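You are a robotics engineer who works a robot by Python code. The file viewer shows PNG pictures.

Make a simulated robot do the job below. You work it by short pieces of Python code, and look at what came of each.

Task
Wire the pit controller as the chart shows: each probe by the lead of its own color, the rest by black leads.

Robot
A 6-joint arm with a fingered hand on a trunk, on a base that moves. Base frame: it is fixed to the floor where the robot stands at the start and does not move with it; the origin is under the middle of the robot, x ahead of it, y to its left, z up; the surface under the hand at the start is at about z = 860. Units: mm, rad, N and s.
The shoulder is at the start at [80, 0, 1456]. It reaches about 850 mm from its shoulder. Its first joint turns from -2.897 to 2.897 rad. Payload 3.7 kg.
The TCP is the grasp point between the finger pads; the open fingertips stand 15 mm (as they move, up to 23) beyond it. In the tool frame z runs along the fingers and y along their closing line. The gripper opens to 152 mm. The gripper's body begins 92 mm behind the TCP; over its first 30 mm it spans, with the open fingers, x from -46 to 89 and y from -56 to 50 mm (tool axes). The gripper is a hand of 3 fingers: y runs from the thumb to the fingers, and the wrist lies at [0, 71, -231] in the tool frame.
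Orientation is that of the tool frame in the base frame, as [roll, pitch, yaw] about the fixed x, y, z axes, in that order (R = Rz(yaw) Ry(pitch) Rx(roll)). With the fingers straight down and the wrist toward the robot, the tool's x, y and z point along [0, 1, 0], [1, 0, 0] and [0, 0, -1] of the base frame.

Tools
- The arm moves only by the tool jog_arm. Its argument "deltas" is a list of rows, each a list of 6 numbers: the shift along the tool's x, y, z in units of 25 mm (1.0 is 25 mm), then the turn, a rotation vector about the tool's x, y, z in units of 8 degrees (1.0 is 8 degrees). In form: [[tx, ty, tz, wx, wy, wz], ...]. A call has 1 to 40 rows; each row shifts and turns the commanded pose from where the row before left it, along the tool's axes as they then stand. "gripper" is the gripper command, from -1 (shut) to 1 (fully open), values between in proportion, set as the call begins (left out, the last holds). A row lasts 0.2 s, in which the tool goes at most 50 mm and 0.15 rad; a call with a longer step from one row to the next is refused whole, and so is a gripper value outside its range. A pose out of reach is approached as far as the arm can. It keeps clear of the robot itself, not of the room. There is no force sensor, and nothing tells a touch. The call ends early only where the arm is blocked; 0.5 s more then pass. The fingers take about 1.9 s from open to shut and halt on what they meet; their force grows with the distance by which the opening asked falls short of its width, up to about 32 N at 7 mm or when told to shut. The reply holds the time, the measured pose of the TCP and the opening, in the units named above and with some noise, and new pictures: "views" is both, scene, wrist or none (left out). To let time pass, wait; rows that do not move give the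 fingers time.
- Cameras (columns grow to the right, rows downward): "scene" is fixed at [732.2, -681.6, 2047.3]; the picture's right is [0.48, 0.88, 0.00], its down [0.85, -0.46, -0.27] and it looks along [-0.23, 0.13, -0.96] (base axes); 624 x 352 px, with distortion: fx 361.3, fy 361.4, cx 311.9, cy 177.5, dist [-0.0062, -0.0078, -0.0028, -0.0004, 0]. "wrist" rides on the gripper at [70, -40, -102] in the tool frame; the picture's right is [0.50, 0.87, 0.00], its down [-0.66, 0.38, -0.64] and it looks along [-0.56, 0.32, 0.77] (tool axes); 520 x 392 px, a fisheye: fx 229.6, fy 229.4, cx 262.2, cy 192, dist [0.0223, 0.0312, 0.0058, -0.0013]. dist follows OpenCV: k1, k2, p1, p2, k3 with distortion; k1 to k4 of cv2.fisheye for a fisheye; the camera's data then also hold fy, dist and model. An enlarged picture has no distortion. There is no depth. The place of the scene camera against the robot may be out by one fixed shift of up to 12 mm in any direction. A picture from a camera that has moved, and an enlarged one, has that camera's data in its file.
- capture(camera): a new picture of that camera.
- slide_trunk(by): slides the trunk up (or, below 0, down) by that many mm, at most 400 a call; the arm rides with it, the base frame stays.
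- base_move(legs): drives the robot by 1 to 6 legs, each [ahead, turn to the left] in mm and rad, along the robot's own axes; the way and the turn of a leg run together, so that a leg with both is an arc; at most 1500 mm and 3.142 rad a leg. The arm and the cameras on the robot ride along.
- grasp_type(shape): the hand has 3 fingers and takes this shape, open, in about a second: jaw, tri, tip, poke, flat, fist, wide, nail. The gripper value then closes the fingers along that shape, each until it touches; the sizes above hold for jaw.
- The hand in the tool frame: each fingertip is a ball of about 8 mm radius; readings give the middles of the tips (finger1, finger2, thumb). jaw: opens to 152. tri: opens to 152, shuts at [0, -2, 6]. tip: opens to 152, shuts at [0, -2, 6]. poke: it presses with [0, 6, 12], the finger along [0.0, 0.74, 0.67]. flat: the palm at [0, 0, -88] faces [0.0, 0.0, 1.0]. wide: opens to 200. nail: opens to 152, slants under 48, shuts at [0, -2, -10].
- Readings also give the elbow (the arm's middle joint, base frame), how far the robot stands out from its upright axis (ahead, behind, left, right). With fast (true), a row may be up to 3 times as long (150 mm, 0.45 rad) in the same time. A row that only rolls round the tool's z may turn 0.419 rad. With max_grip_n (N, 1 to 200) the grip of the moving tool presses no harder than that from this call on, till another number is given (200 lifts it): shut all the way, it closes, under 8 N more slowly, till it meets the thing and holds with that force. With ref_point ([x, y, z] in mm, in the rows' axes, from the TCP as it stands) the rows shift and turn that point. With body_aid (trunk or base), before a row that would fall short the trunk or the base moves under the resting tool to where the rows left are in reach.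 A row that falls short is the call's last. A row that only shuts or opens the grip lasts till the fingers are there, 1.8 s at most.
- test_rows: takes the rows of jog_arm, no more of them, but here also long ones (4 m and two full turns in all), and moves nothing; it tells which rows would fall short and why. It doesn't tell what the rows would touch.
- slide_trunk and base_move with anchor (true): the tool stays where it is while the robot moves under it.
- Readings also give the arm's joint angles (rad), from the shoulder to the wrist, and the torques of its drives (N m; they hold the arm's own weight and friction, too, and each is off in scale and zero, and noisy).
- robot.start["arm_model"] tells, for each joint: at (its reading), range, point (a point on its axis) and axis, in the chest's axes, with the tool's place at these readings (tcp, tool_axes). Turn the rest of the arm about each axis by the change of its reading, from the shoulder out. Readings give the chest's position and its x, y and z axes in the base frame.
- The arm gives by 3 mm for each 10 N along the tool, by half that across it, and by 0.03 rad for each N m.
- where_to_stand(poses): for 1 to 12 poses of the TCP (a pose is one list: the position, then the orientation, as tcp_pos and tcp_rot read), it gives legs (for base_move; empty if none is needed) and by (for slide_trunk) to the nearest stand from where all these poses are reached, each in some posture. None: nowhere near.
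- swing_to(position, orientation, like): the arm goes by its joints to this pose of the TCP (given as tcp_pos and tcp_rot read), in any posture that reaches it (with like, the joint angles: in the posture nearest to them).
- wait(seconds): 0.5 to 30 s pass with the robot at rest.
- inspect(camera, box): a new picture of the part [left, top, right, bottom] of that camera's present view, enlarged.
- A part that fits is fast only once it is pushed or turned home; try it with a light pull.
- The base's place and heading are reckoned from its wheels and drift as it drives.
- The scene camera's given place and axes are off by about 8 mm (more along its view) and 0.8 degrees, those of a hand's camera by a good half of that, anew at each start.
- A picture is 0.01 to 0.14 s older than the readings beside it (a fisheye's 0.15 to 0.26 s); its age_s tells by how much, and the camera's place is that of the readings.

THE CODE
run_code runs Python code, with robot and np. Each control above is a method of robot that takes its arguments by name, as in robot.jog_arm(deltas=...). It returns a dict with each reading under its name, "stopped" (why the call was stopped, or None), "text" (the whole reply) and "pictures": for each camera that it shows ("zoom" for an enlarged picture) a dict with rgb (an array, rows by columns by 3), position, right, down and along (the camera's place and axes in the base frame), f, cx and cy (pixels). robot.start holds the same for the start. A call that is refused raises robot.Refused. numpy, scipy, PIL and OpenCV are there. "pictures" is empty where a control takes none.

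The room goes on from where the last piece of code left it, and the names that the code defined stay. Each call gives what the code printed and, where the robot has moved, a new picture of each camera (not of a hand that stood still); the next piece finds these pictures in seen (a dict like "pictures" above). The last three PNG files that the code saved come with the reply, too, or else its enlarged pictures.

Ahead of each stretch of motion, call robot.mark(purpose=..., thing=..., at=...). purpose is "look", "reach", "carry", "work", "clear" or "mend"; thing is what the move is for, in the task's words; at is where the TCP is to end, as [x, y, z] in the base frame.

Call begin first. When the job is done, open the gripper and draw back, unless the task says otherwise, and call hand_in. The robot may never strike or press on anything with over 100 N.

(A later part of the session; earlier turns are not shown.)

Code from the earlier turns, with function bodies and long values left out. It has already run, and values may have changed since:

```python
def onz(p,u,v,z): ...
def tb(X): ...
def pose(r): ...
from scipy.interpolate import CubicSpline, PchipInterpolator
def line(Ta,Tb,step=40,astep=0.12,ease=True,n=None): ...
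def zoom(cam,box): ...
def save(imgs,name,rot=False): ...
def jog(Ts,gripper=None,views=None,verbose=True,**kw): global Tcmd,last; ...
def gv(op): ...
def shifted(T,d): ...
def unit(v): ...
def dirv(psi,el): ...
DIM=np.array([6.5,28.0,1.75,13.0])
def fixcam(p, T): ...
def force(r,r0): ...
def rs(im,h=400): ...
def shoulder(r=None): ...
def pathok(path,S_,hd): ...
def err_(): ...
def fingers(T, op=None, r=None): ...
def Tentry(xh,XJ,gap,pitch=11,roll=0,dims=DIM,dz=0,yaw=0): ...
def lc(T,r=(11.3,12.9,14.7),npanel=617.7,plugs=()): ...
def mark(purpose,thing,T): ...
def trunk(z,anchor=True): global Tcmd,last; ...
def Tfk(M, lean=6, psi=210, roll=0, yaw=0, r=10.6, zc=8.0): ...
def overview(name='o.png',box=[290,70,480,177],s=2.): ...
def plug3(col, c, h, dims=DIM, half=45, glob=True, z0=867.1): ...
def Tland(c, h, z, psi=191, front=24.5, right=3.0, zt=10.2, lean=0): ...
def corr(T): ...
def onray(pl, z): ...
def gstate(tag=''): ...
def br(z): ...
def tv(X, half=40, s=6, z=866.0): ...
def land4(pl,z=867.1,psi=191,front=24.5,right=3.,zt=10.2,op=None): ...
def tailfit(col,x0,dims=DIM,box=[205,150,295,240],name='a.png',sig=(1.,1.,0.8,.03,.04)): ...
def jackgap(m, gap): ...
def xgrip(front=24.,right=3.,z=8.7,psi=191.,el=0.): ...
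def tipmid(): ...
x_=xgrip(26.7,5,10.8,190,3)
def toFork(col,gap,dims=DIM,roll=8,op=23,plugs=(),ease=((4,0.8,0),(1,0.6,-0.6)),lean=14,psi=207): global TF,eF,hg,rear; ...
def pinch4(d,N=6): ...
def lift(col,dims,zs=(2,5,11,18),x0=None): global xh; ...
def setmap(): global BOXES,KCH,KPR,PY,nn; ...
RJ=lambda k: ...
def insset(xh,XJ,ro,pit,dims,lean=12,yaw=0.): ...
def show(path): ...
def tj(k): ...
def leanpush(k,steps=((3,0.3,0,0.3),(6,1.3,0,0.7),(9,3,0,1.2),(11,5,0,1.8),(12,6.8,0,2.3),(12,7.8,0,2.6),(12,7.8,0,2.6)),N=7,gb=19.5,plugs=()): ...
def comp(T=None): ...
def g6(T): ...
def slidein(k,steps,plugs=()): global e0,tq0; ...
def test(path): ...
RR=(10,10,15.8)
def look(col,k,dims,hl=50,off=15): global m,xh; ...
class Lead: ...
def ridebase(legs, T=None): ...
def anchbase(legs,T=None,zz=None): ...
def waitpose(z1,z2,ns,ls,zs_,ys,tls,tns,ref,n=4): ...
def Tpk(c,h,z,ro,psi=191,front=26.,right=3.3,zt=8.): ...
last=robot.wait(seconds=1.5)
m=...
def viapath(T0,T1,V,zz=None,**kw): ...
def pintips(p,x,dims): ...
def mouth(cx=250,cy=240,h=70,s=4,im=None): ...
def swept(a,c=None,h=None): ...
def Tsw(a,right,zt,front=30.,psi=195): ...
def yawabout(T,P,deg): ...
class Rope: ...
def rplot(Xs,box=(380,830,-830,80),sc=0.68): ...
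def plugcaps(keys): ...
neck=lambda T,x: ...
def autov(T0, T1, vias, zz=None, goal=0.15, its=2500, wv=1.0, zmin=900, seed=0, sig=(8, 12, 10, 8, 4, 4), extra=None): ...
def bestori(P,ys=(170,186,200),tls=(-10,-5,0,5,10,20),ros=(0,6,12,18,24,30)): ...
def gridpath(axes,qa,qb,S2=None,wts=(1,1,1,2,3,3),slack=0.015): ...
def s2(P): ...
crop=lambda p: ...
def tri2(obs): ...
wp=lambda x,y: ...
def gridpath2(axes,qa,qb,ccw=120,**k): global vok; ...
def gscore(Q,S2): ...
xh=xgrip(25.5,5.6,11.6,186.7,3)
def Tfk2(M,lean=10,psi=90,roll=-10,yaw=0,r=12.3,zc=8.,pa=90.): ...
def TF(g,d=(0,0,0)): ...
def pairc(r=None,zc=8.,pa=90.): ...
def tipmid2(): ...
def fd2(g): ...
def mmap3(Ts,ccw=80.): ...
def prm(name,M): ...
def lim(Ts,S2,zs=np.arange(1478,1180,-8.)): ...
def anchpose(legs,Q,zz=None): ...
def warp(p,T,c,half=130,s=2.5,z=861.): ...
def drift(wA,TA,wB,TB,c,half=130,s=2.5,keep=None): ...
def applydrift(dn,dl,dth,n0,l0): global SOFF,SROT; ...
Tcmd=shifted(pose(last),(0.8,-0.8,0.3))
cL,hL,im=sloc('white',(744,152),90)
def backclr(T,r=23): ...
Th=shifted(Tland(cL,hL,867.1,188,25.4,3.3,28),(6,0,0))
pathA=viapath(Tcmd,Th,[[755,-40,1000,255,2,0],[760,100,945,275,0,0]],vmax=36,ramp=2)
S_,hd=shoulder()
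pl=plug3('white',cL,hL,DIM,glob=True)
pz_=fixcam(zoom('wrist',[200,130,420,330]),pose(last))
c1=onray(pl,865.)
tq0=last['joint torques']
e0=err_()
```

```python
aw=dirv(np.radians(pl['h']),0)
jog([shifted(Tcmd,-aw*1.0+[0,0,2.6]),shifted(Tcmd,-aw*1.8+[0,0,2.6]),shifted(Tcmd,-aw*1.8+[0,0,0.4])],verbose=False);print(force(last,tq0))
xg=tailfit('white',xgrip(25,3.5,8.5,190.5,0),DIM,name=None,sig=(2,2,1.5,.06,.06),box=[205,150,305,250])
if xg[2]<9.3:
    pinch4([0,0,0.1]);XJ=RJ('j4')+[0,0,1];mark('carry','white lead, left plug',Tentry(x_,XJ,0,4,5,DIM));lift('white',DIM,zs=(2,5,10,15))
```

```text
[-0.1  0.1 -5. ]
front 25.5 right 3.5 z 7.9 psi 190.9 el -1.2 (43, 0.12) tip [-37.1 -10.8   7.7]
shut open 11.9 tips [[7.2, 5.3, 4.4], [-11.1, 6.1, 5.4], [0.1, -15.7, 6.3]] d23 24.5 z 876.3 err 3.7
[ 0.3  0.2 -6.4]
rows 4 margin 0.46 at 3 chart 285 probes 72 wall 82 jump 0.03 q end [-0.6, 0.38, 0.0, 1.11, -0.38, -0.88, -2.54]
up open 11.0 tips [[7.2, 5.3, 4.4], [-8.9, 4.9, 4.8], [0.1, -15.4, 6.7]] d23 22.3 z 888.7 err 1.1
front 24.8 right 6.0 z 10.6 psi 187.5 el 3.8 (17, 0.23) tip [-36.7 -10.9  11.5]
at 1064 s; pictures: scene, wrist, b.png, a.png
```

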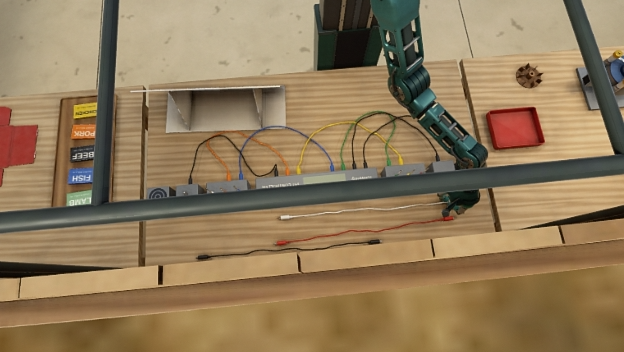

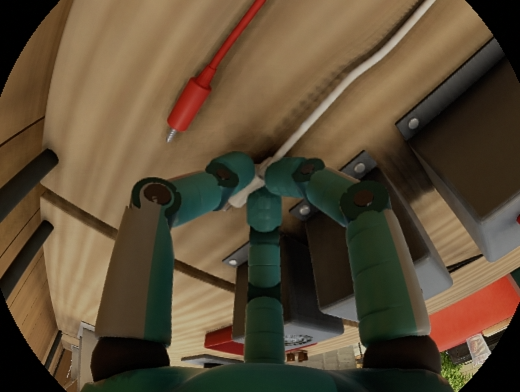

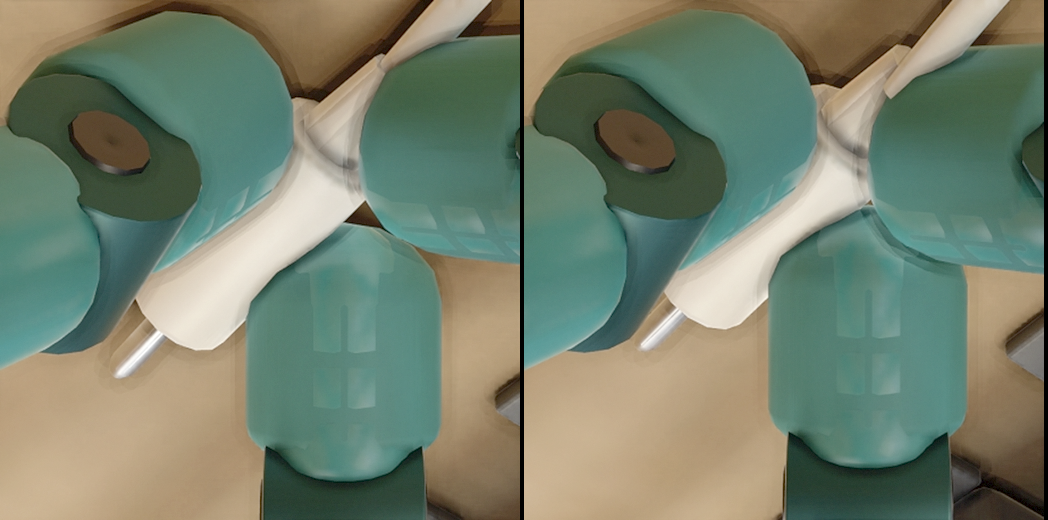

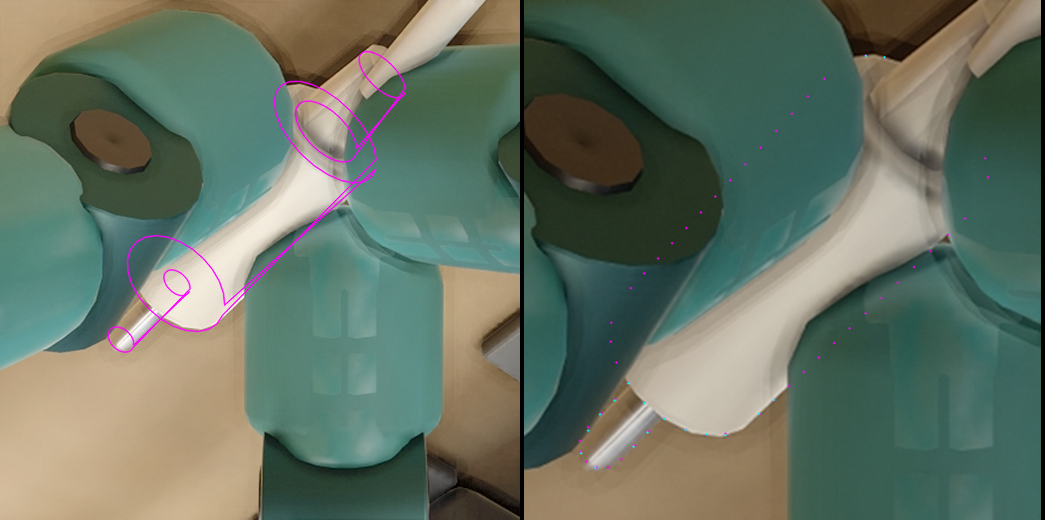

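```python
for ro in(3,5,8):
    Ts=insset(xh,XJ,ro,4.5,DIM,lean=11);print(ro,lim(Ts,S_),[(zz,pathok(Ts,np.r_[S_[:2],zz],hd)[0].min().round(2)) for zz in(1340,1360,1380,1400,1420)],lc(Ts[1],r=RR,npanel=XJ[0],plugs=(RJ('j5')[1],)),lc(Ts[2],r=RR,npanel=XJ[0],plugs=(RJ('j5')[1],)))
for zz in(1340,1360,1380,1400): print(zz,[pathok([Tfk(XJ+[-g_,0,-3],le,205,ro,PY,r=12.3) for g_ in(48,34,22)],np.r_[S_[:2],zz],hd)[0].min().round(2) for le,ro in((10,0),(10,5),(7,5))])
RO=6;ZT=1370;Tp=Tentry(xh,XJ,9,4.5,RO,DIM,yaw=0.);print(g6(Tp).round(1))
Tpre=shifted(Tp,(-16,3,6+1478-ZT));print(g6(Tpre).round(0),gscore([g6(Tpre)],S_))
V=[[760,125,950,278,0,0],[768,10,1005,274,0,0],[735,-130,1015,250,2,0],[630,-205,1015,215,3,2],[548,-255,1020,196,4,5]]
pathA=viapath(Tcmd,Tpre,V,vmax=30,ramp=2);m_,cc,cp,cw,q,j=pathok(pathA,S_,hd);print(m_.round(2).tolist(),q[:,1].round(2).tolist(),j)
```

```text
3 0.22q2@1358 [(1340, np.float64(0.19)), (1360, np.float64(0.21)), (1380, np.float64(0.19)), (1400, np.float64(0.17)), (1420, np.float64(0.16))] [ 0.9 32.3  8.4] [ 5.  29.4  7.3]
5 0.23q2@1358 [(1340, np.float64(0.19)), (1360, np.float64(0.23)), (1380, np.float64(0.21)), (1400, np.float64(0.19)), (1420, np.float64(0.17))] [ 1.2 32.5  7.4] [ 5.3 29.8  6.4]
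8 0.26q4@1358 [(1340, np.float64(0.21)), (1360, np.float64(0.26)), (1380, np.float64(0.23)), (1400, np.float64(0.21)), (1420, np.float64(0.2))] [ 1.7 32.   6. ] [ 5.5 30.3  5. ]
1340 [np.float64(0.16), np.float64(0.19), np.float64(0.2)]
1360 [np.float64(0.2), np.float64(0.24), np.float64(0.26)]
1380 [np.float64(0.18), np.float64(0.22), np.float64(0.25)]
1400 [np.float64(0.16), np.float64(0.2), np.float64(0.23)]
[ 573.6 -299.8  907.8  187.5    8.3    6. ]
[ 558. -297. 1022.  188.    8.    6.] [0.3]
234433333222211110000000011111122223333443333332222111112222 min 0.08
box [11, 24, 43, 51, 47, 50, 51, 46, 45, 45, 44, 41, 45, 50, 55, 63, 63, 64, 65, 68, 75, 78, 78, 78] margin 0.08 chart 40 probes 58 wall 63
[0.45, 0.42, 0.37, 0.32, 0.26, 0.2, 0.14, 0.1, 0.08, 0.09, 0.11, 0.15, 0.21, 0.28, 0.36, 0.42, 0.37, 0.32, 0.27, 0.22, 0.18, 0.2, 0.23, 0.25] [0.38, 0.38, 0.38, 0.36, 0.34, 0.31, 0.29, 0.27, 0.25, 0.22, 0.19, 0.15, 0.12, 0.09, 0.04, -0.0, -0.05, -0.1, -0.15, -0.2, -0.23, -0.2, -0.16, -0.14] 0.12157537950444258
at 1064 s; pictures: none, as the robot has not moved
```

```python
V=[[760,125,950,276,0,0],[768,10,1000,262,0,0],[735,-130,1010,240,2,0],[630,-205,1015,212,3,2],[550,-255,1020,196,4,5]]
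pathA=viapath(Tcmd,Tpre,V,vmax=30,ramp=2)
def ropeheld(pts,Ts,x,L=512.,w=4e-6,mu=0.4,caps=(),keep=4,first=None):
    R1=Rope(pts,L=L,w=w,mu=mu,plugs=caps);R1.X[0]=R1.X[1]+unit(R1.X[1]-R1.X[2])*R1.ds if first is None else R1.X[1]+np.array(first)*R1.ds
    W=np.array([np.r_[neck(T,x),tb(T[:3,:3]@dirv(*x[3:5]))*30] for T in Ts]);u=np.r_[0,np.cumsum(np.linalg.norm(np.diff(W,axis=0),axis=1)+1e-6)];f=PchipInterpolator(u,W);us=np.linspace(0,u[-1],int(u[-1]/5)+2);out=[];tens=[]
    for i,v in enumerate(np.r_[[0]*5,us,[u[-1]]*15]):
        q_=f(v);R1.step(q_[:3],adir=unit(q_[3:]));tens.append(0.02*(np.linalg.norm(R1.X[3]-R1.X[2])-R1.ds)/w)
        if (i+1)%((len(us)+20)//keep+1)==0: out.append(R1.X.copy())
    print('tension at the far end in cord-mm: max %.0f min %.0f'%(max(tens[8:]),min(tens[8:])));return out+[R1.X.copy()]
capsL=plugcaps(['D','j6','j5','j2','j1','P','A','green','yellow'])+[((670,l_,936),(670,l_,1030),5) for l_ in(-43,-6,31)]
Ts=[Tcmd]+pathA+[shifted(Tpre,(0,0,ZT-1478)),Tp];ims=[]
for w,mu in((4e-6,0.4),(8e-6,0.4),(4e-6,0.8)):
    out=ropeheld([(745,-377,867),(744,-250,863),(742,-100,863),(748,0,863),(744,80,870),neck(Tcmd,xh)],Ts,xh,L=510,w=w,mu=mu,caps=capsL);ims.append(rplot(out,box=(450,880,-520,200),sc=0.9))
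save(ims,'a.png')
```

```text
234444333333333333333333333333333444444444333332222211112222 min 0.19
box [12, 25, 44, 49, 42, 43, 42, 41, 40, 47, 51, 49, 52, 55, 61, 62, 63, 65, 68, 74, 78, 78, 78] margin 0.19 chart 40 probes 56 wall 70
tension at the far end in cord-mm: max 112 min -136
tension at the far end in cord-mm: max 115 min -58
tension at the far end in cord-mm: max 90 min -167
at 1064 s; pictures: a.png
```

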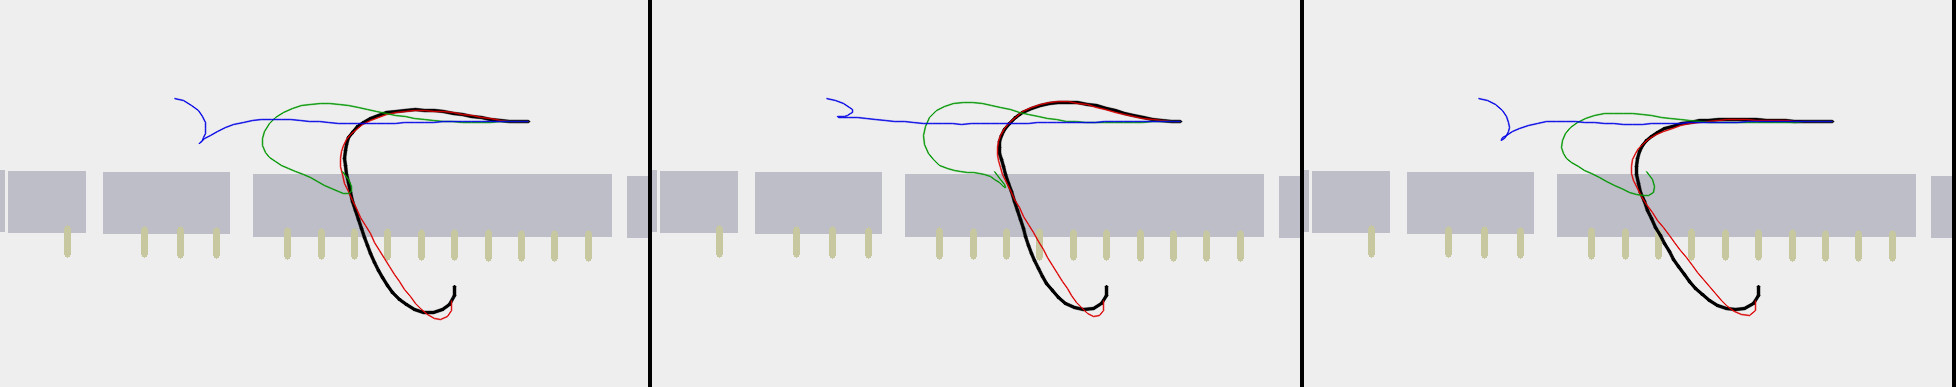

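```python
test(pathA);jog(pathA,gripper=gv(7.5),max_grip_n=7);gstate()
trunk(ZT,anchor=False);S_,hd=shoulder();print(err_())
Tp=corr(Tentry(xh,XJ,10,4.5,RO,DIM,yaw=0.));path=line(Tcmd,Tp,step=6);assert show(path)
jog(path,verbose=False);gstate();PL=(RJ('j5')[1],)
look('white','j4',DIM)
overview('o.png',box=[215,120,480,270],s=2.4)
```

```text
every row is in reach | fingertips at the last pose, as now bent (base frame): [[388.0, -484.0, 1017.0], [405.0, -489.0, 1019.0], [391.0, -506.0, 1014.0]]
stopped None | tcp(t) [ 556.4 -297.2 1022.9] err(t) [-1.2 -0.4  1.1] roterr deg [0.4 0.1 0.3] open 11.0 t 1068.7
 open 11.0 tips [[7.2, 5.3, 4.4], [-8.9, 4.9, 4.8], [0.1, -15.4, 6.7]] d23 22.3 z 1022.9 err 1.1
trunk [ 337.2 -115.5 1370.3] stopped None tool moved [   2.     0.7 -110.7]
[ 0.8  0.3 -0.2]
rows 3 margin 0.28 at 0 chart 93 probes 197 wall 298 jump 0.02 q end [0.65, -0.11, -0.0, 2.26, -0.35, -1.61, -2.37]
 open 10.8 tips [[7.2, 5.3, 4.4], [-8.9, 4.9, 4.8], [0.1, -15.4, 6.7]] d23 22.3 z 907.3 err -0.7
front 25.3 right 5.8 z 11.3 psi 188.1 el 2.3 (15, 0.11) tip [-37.1 -11.1  11.8]
front [-24.3  -9.2  11.3] psi 188.1 el 2.3 tip [-37.1 -11.1  11.8] (16, 0.42)
jack [ 620.8 -305.1  901.3] (40, 30, 0.24) tip-jack [-11.    0.5  -1. ] plug yaw -1.2 pitch 5.6
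[ 570.3 -299.2  907.3] [-1.5  0.9 -0.7]
at 1072 s; pictures: scene, wrist, a.png, b.png, o.png
```

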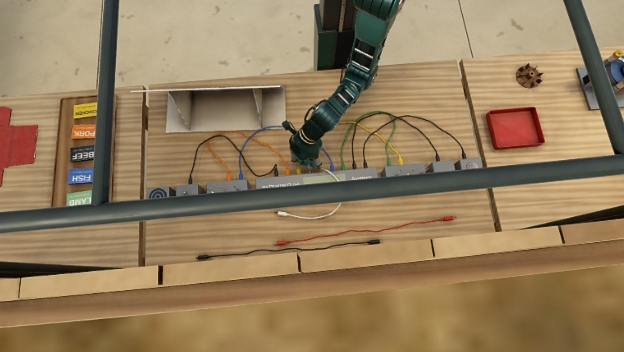

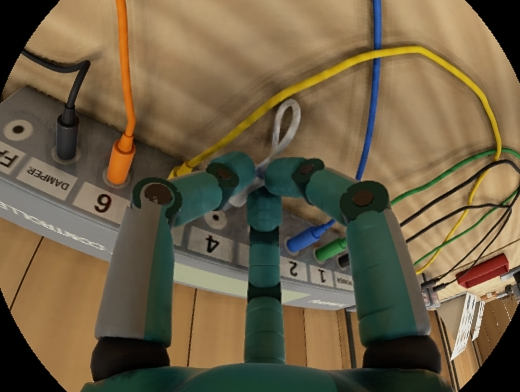

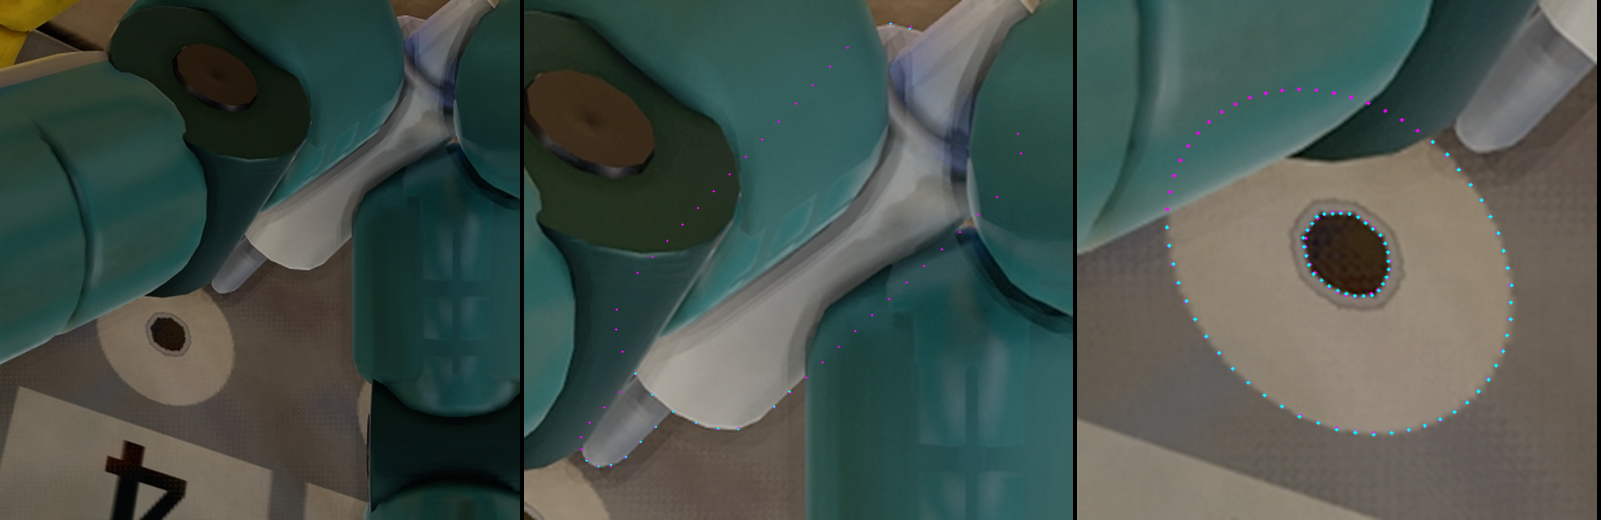

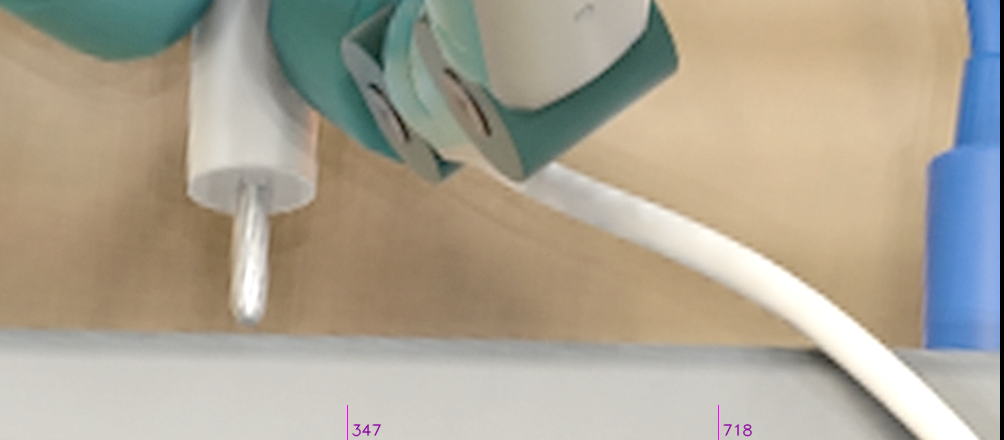

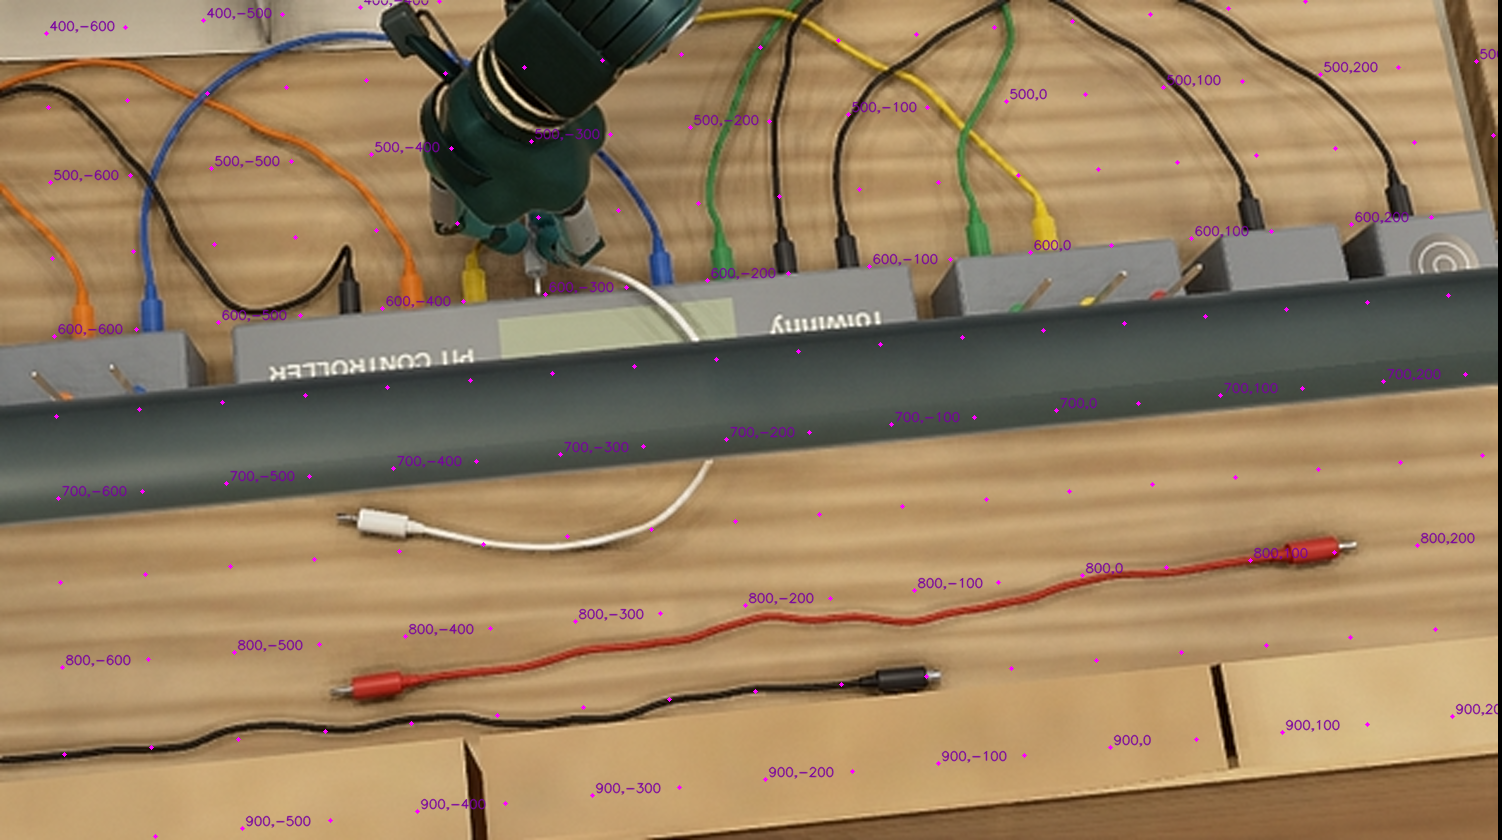

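```python
XJ=jackgap(m,10.7);print(XJ-RJ('j4'))
mark('work','white lead plug in jack 4',Tentry(xh,XJ,-13,4,RO,DIM))
path=[corr(Tentry(xh,XJ,g,4.2,RO,DIM,yaw=0.)) for g in(8,5,3.5)];assert show(path)
jog(path,verbose=False)
look('white','j4',DIM)
```

```text
ray [ 0.8  0.3 -0.5] jack [ 620.5 -305.2  901.5] tip-jack [-10.7   0.6  -1.1]
[-1.1 -0.   1.2]
rows 3 margin 0.32 at 0 chart 102 probes 192 wall 287 jump 0.01 q end [0.62, -0.07, -0.0, 2.23, -0.37, -1.64, -2.38]
front 25.4 right 5.7 z 11.4 psi 188.1 el 2.2 (15, 0.11) tip [-37.2 -11.   11.9]
front [-24.3  -9.2  11.4] psi 188.1 el 2.2 tip [-37.2 -11.   11.9] (16, 0.41)
jack [ 621.5 -304.6  903.4] (36, 24, 0.26) tip-jack [-3.2 -0.7 -0.9] plug yaw -0.4 pitch 4.8
[ 578.7 -300.4  910.1] [-0.4  0.9 -0.1]
at 1072 s; pictures: scene, wrist, a.png, b.png
```

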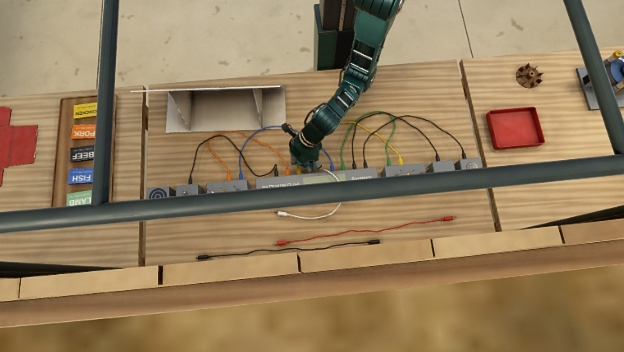

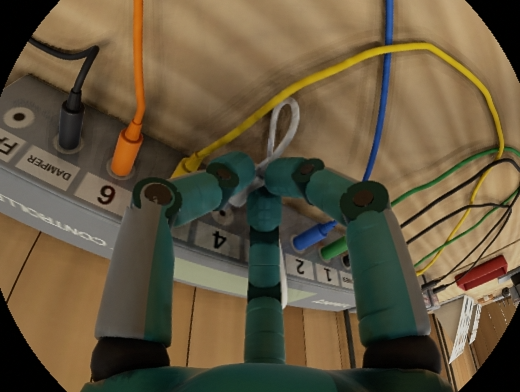

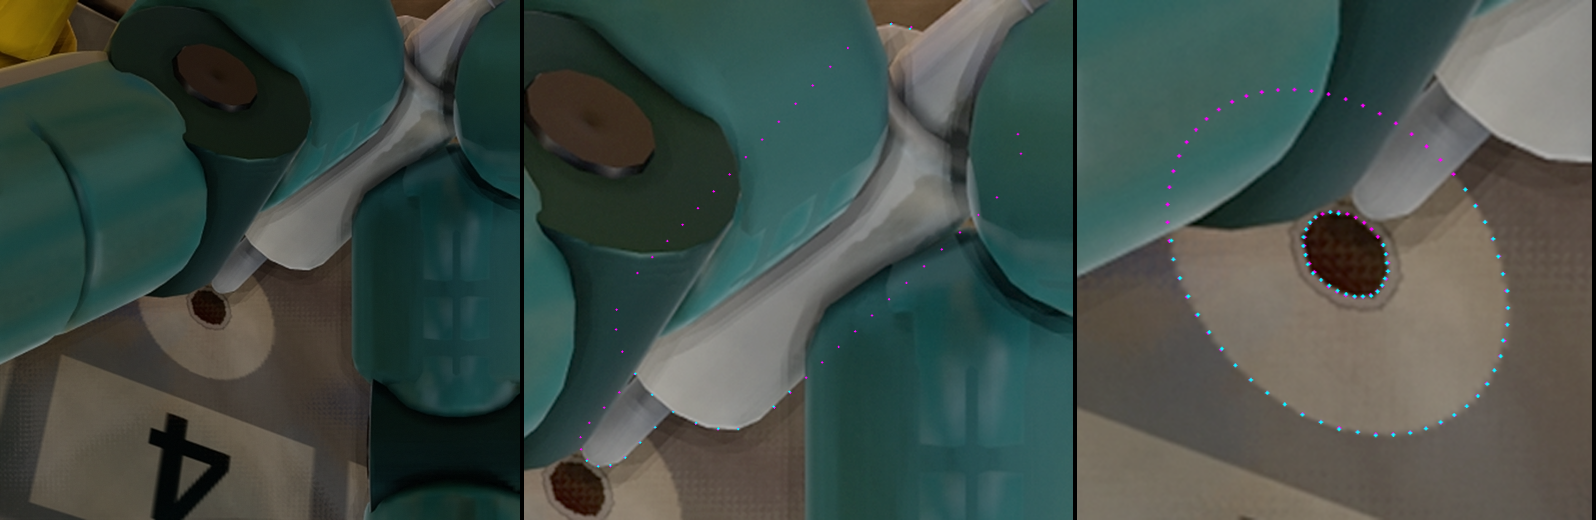

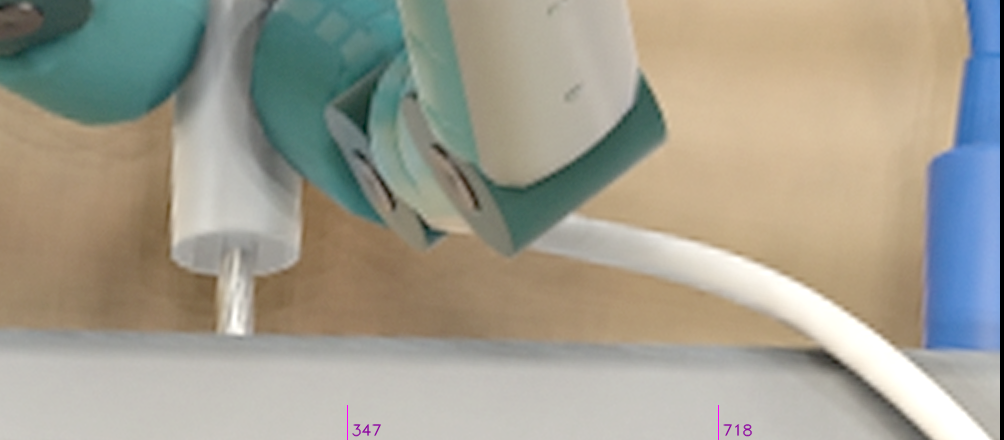

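```python
XJ=jackgap(m,4.4);print((comp()*100).round(0))
slidein('j4',((0.8,1.1,0.3),(2.4,1.1,0.3),(4.0,1.1,0.3),(5.6,1.1,0.4),(7.2,1.0,0.5),(8.4,0.9,0.6)),PL)
save([mouth()],'c.png')
```

```text
ray [ 0.7  0.4 -0.6] jack [ 622.7 -304.   902.5] tip-jack [-4.4 -1.2  0. ]
[[ 53. -15.  12.]
 [-15.  47. -12.]
 [ 12. -12.   4.]]
rows 6 margin 0.33 at 0 chart 107 probes 190 wall 279 jump 0.00 q end [0.6, -0.05, -0.0, 2.21, -0.38, -1.64, -2.36]
F [ 3.1 -0.6 -0.7] err [-1.7  0.8 -0.4] [ 2.4 34.8  9.6]
 open 10.8 tips [[7.2, 5.3, 4.4], [-8.9, 4.9, 4.8], [0.1, -15.4, 6.7]] d23 22.3 z 910.3 err -0.5
at 1074 s; pictures: scene, wrist, a.png, c.png
```

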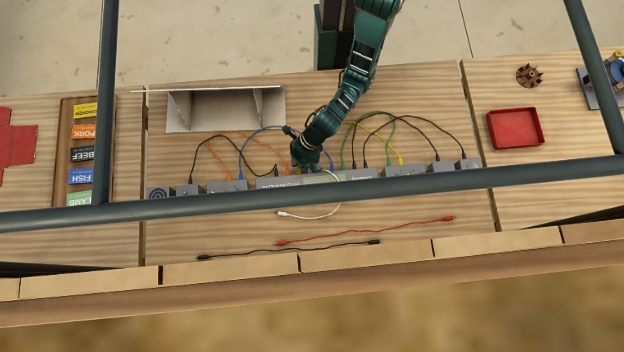

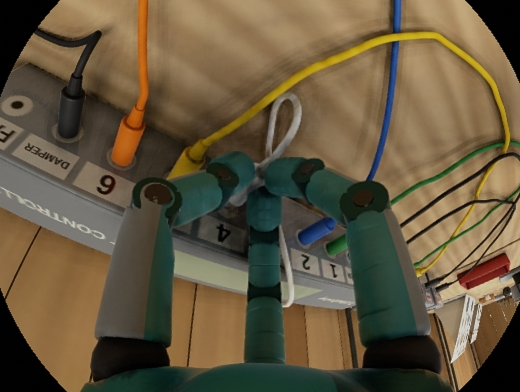

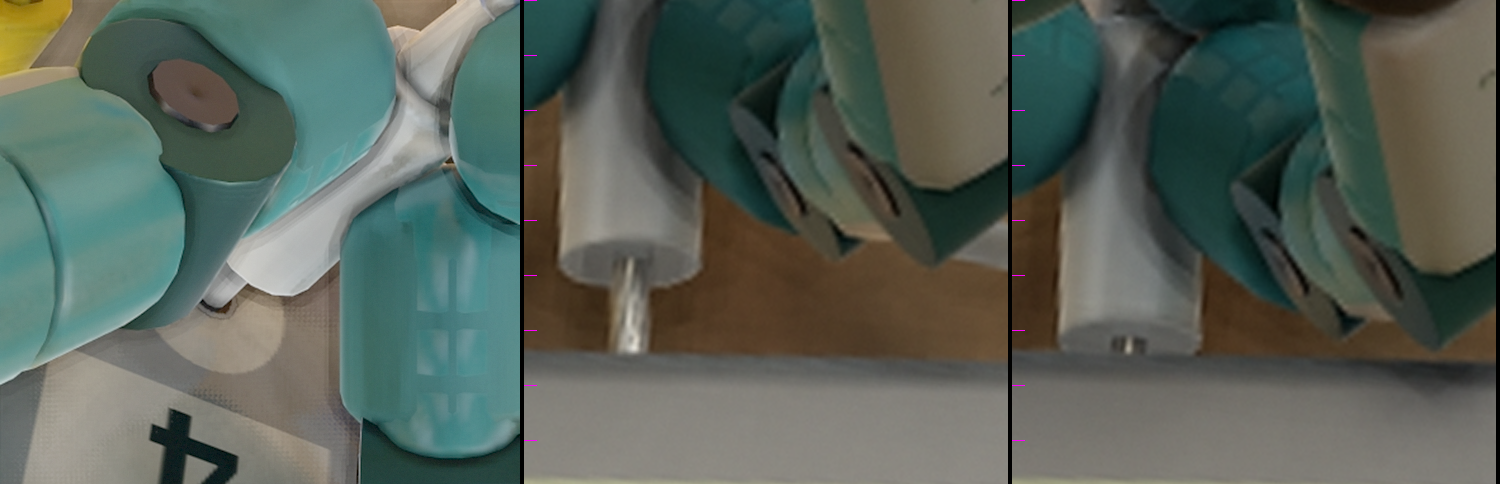

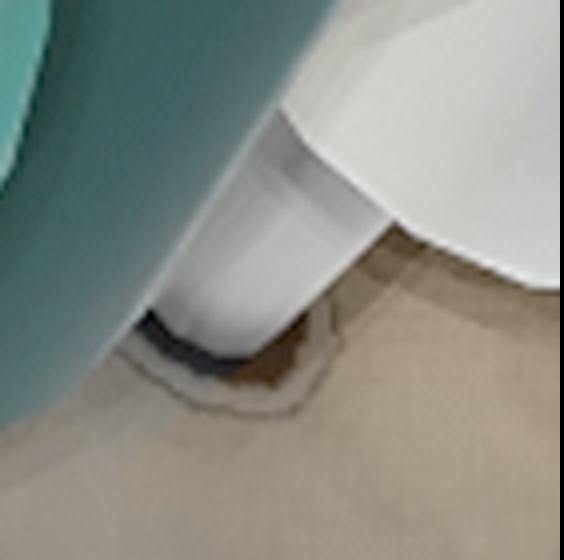

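```python
leanpush('j4',steps=((3,0.5,0,0.2),(6,1.6,-0.1,0.4),(9,3.3,-0.3,0.7),(11,5.3,-0.5,1.0),(12,7.4,-0.7,1.3),(12,8.4,-0.8,1.5),(12,8.4,-0.8,1.5)),plugs=PL)
```

```text
rows 7 margin 0.25 at 4 chart 100 probes 192 wall 285 jump 0.06 q end [0.7, -0.17, -0.0, 2.28, -0.23, -1.43, -2.3]
F [10.8 -1.  -0.4] err [-5.3  2.  -1.8] [ 6.4 32.3  8.9]
 open 10.6 tips [[7.5, 4.2, 2.8], [-8.9, 4.9, 4.8], [-0.2, -15.9, 6.5]] d23 22.6 z 908.7 err -1.9
at 1076 s; pictures: scene, wrist, a.png
```

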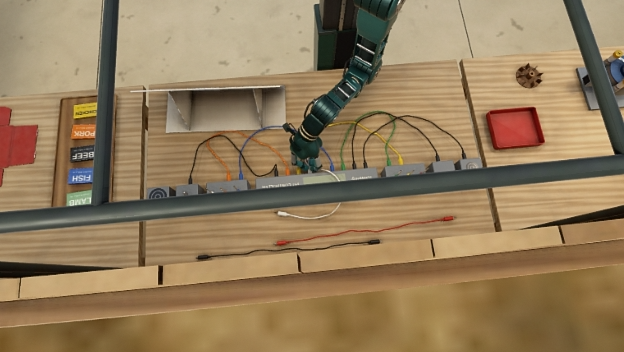

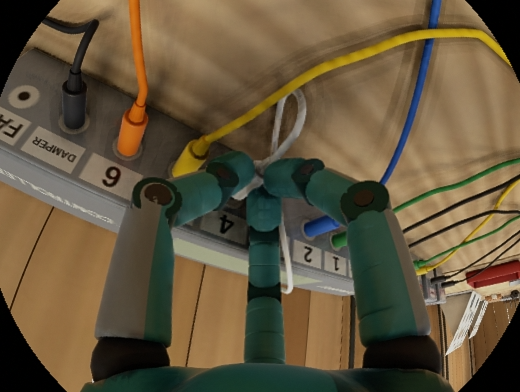

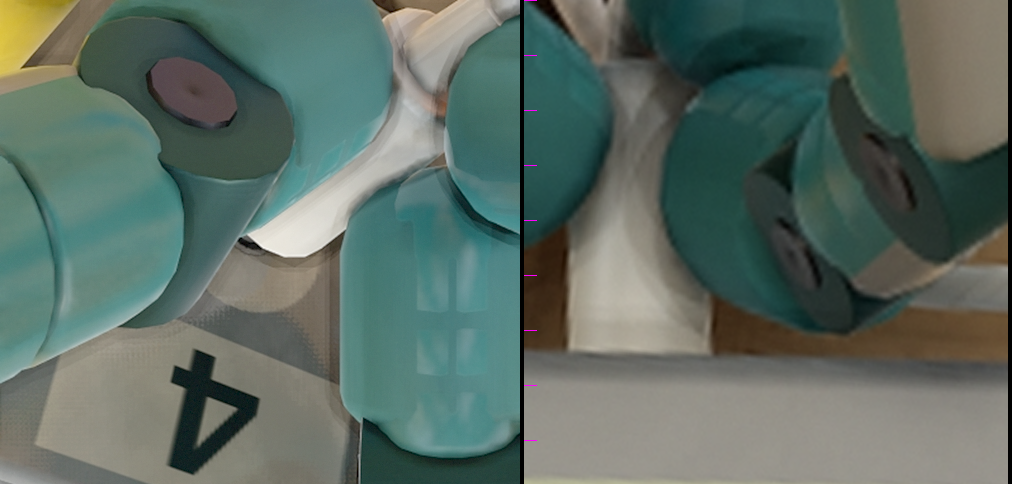

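```python
def pyaw(): return PY
def pairc(r=None,zc=8.,pa=210.):
    T=pose(last);r=last['opening']/2+7.6 if r is None else r
    return tb(T[:3,:3]@np.array([r/2*np.cos(np.radians(pa)),r/2*np.sin(np.radians(pa)),zc])+T[:3,3])
XJ=np.array([622.3,-304.4,902.0])
toFork('white',6.2,DIM,roll=5,op=24,plugs=PL,ease=((2,0,0),(1,0,0)),lean=9,psi=205)
save([tj('j4'),rs(tv((585,-304),30,8,z=900),484)],'b.png');print((comp()*100).round(0))
```

```text
rows 8 margin 0.22 at 3 chart 87 probes 196 wall 291 jump 0.10 q end [0.76, -0.17, -0.0, 2.3, -0.13, -1.44, -2.7]
[[-0.4  0.6  3.6  9.4 14.3 19.  23.1 24.8]
 [29.8 29.8 29.9 30.2 30.6 31.  31.4 31.5]
 [ 6.   6.5  7.6 10.1 11.4 12.1 12.2 11.9]]
stopped None | tcp(t) [ 563.5 -305.3  909.1] err(t) [-1.8  0.1  0.6] roterr deg [ 0. -0.  0.] open 23.5 t 1079.7
hole [ 622.7 -304.7  901.8] gap 7.6 yaw -1.5 pitch 5.0 rear [ 587.3 -303.8  898.8] (23, 0.04)
pair vs rear face: axial -12.6 left -2.1 up 5.0 pair [ 574.2 -305.6  902.7]
[ 622.3 -304.4  902. ] [ 573.8 -305.8  904.9]
[[ 52. -12.  17.]
 [-12.  49. -13.]
 [ 17. -13.   7.]]
at 1080 s; pictures: scene, wrist, a.png, b.png
```

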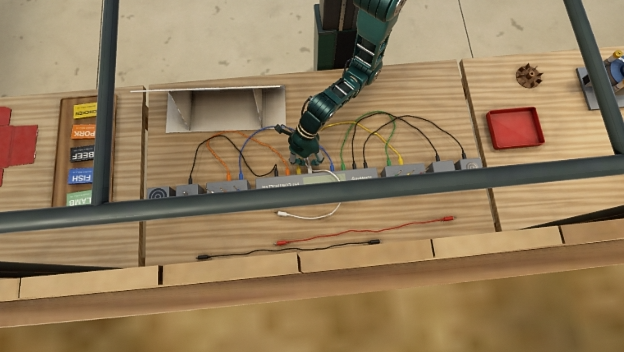

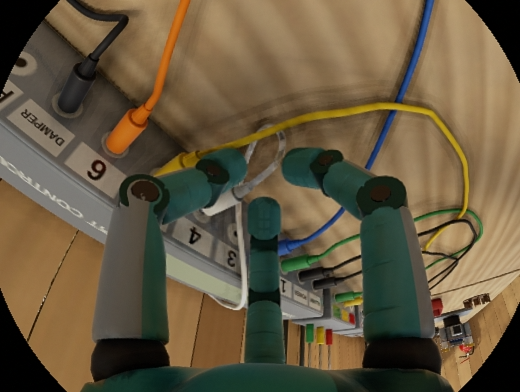

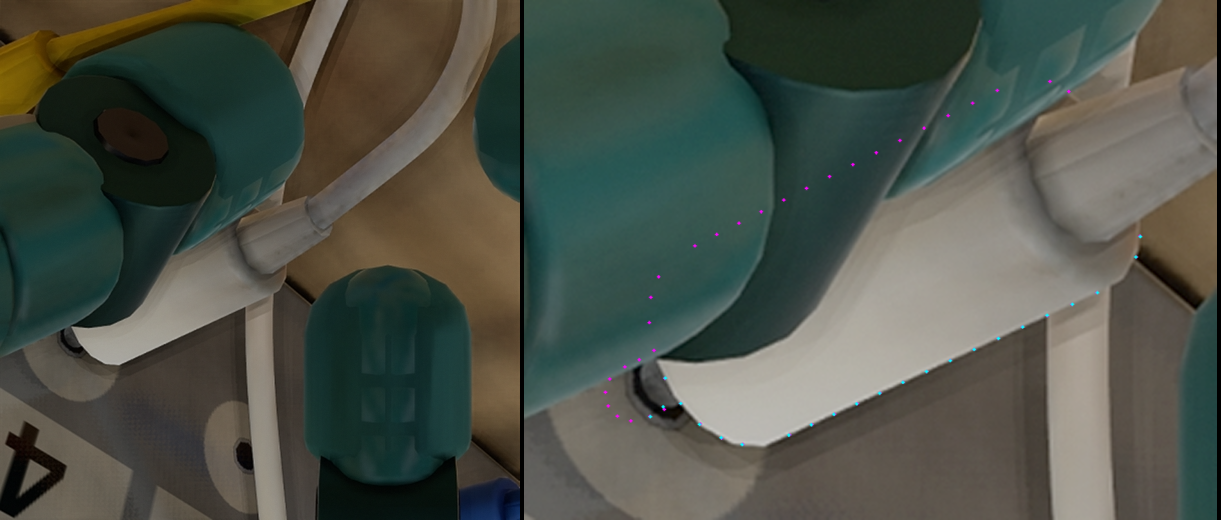

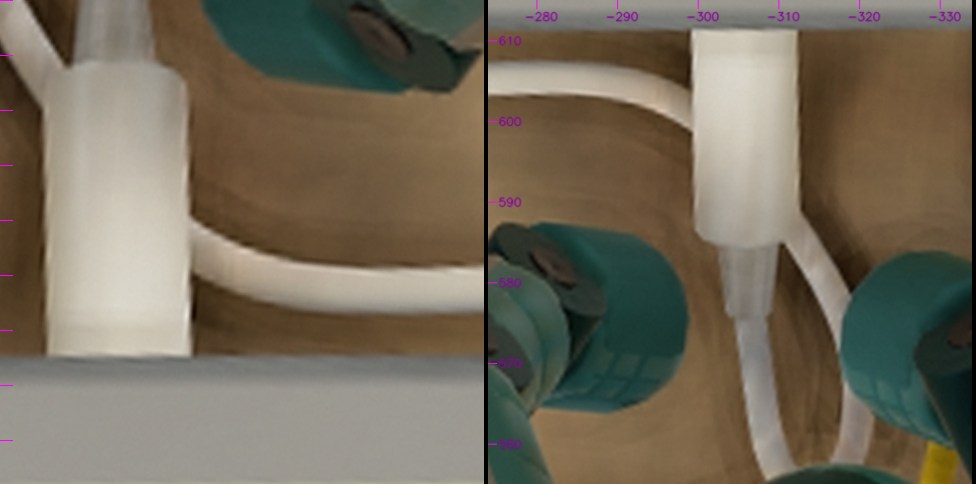

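```python
def cradle(k,sh,plugs=(),mid=None,op=19):
    global tq0,e0
    mid=tipmid if mid is None else mid;T0=Tcmd.copy();tq0=last['joint torques'];e0=err_();sh=np.array(sh,float)
    path=[shifted(T0,sh*f) for f in((0.3,0.6,0.35),(0.7,1,0.8),(1,1,1))];assert show(path);print([lc(shifted(T,e0),r=[op/2+7.6]*3,npanel=XJ[0],plugs=plugs).tolist() for T in path])
    jog(path,gripper=gv(op),verbose=False)
    jog([Tcmd.copy()]*3,gripper=gv(5),max_grip_n=14,verbose=False);gstate();print(mid(),force(last,tq0),err_()-e0)
    save([br(zoom('wrist',[205,140,325,260]))[:484],tj(k),rs(tv((XJ[0]-33,XJ[1]),30,8,z=900),484)],'a.png')
def cradlepush(k,steps,mid=None,fresh=True):
    global tq0,e0
    mid=tipmid if mid is None else mid;T0=Tcmd.copy()
    if fresh: tq0=last['joint torques'];e0=err_()
    t0=mid();path=[shifted(T0,x) for x in steps];assert show(path);jog(path,gripper=gv(5),max_grip_n=20,verbose=False)
    print('F',force(last,tq0),'err',err_()-e0,'tips',t0,mid(),last['fingertips']);save([br(zoom('wrist',[205,140,325,260]))[:484],tj(k)],'a.png')
cradle('j4',(9.5,1.8,-7.3),PL,op=20)
```

```text
rows 3 margin 0.25 at 0 chart 90 probes 191 wall 296 jump 0.02 q end [0.72, -0.16, -0.0, 2.26, -0.15, -1.41, -2.66]
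[[23.7, 29.8, 11.0], [19.1, 26.6, 6.8], [16.0, 25.1, 4.2]]
 open 8.6 tips [[8.5, 4.1, 5.1], [-8.7, 5.2, 4.9], [-0.1, -11.9, 5.1]] d23 19.1 z 900.4 err -0.8
[ 578.4 -303.1  896.2] [ 1.5 -0.1  1.7] [-0.7  1.2 -1.4]
at 1082 s; pictures: scene, wrist, a.png
```

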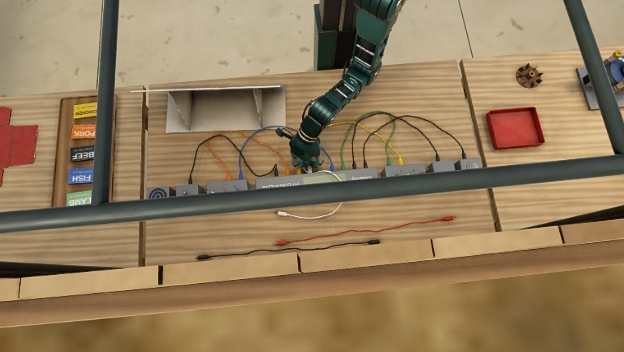

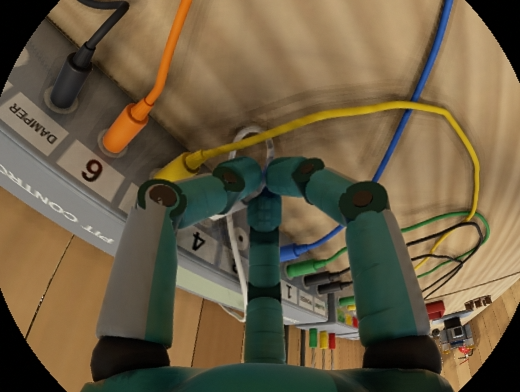

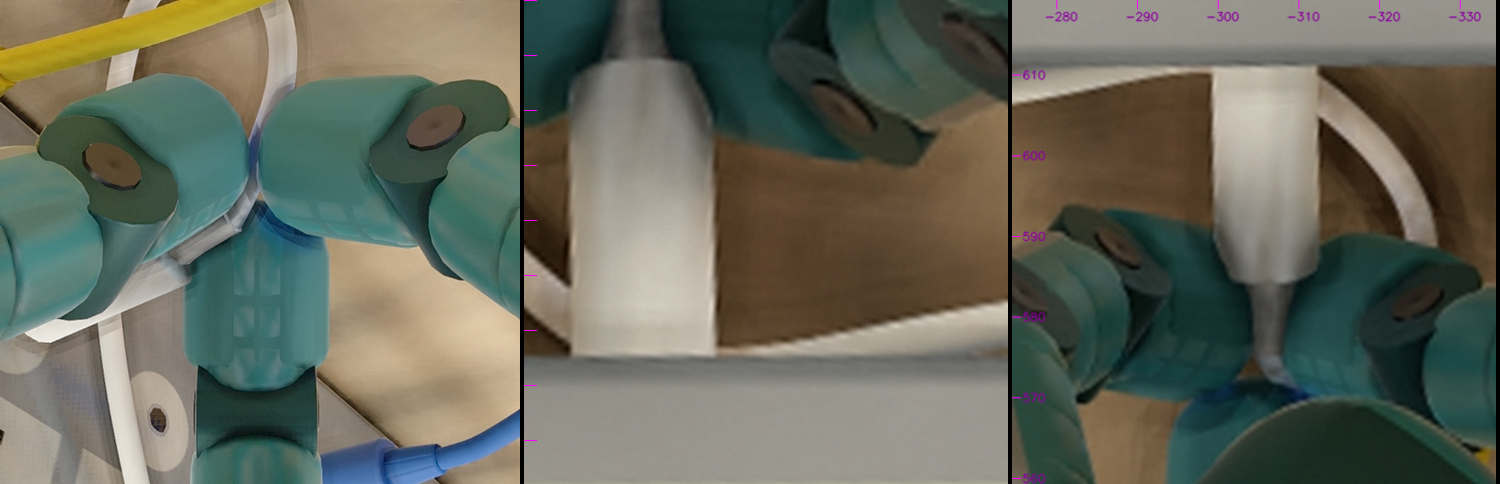

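```python
cradlepush('j4',((1,0,1.5),(3,-0.2,2.7),(6,-0.6,3.3),(9.5,-1.0,4.0),(13,-1.5,4.8),(16.5,-2.0,5.6),(16.5,-2.0,5.6)))
```

```text
rows 7 margin 0.26 at 0 chart 95 probes 178 wall 280 jump 0.01 q end [0.69, -0.11, -0.0, 2.23, -0.17, -1.44, -2.63]
F [15.5 -2.2  0.1] err [-7.6  2.  -1.9] tips [ 578.4 -303.1  896.2] [ 586.8 -302.9  900.2] [[6.9, 3.5, 4.6], [-8.2, 4.5, 4.5], [0.0, -10.4, 4.7]]
at 1084 s; pictures: scene, wrist, a.png
```

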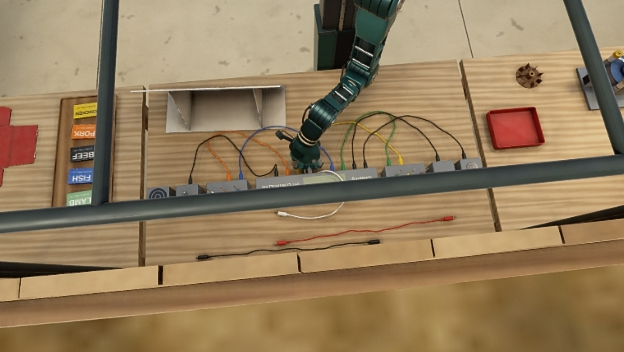

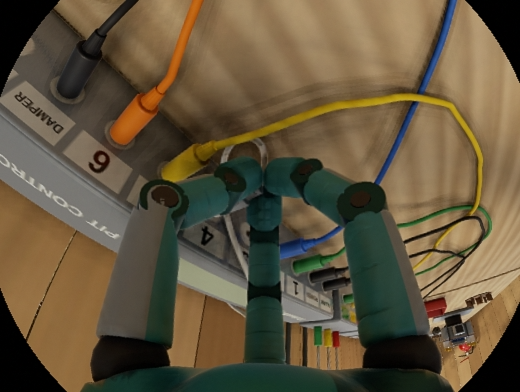

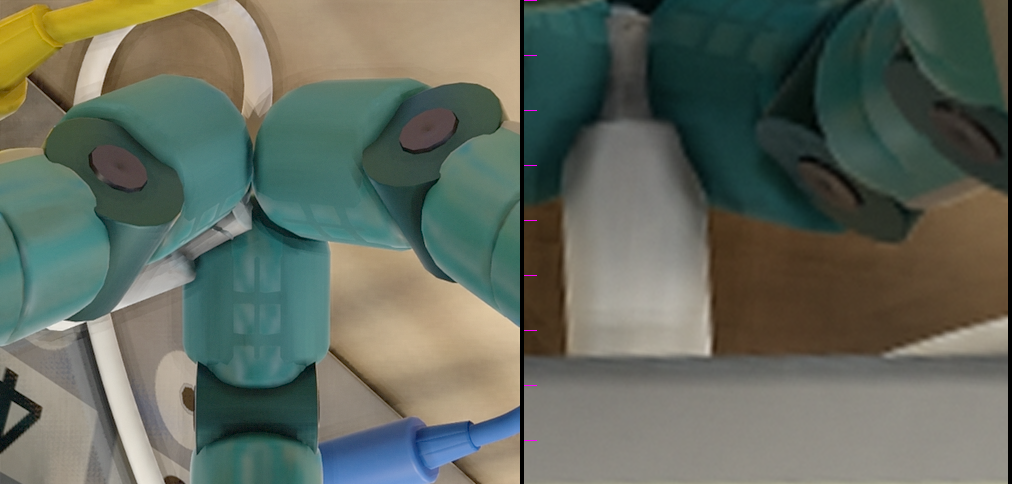

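```python
cradlepush('j4',((1.5,-0.2,0.4),(3,-0.4,0.8),(4.2,-0.6,1.2),(4.2,-0.6,1.2)),fresh=False)
```

```text
rows 4 margin 0.32 at 0 chart 105 probes 175 wall 276 jump 0.00 q end [0.67, -0.09, -0.0, 2.22, -0.18, -1.44, -2.62]
F [21.9 -3.3  1.3] err [-11.2   1.9  -3.1] tips [ 586.8 -302.9  900.2] [ 587.5 -304.   900.6] [[6.8, 4.5, 2.9], [-8.3, 3.6, 3.6], [0.0, -10.4, 4.7]]
at 1085 s; pictures: scene, wrist, a.png
```

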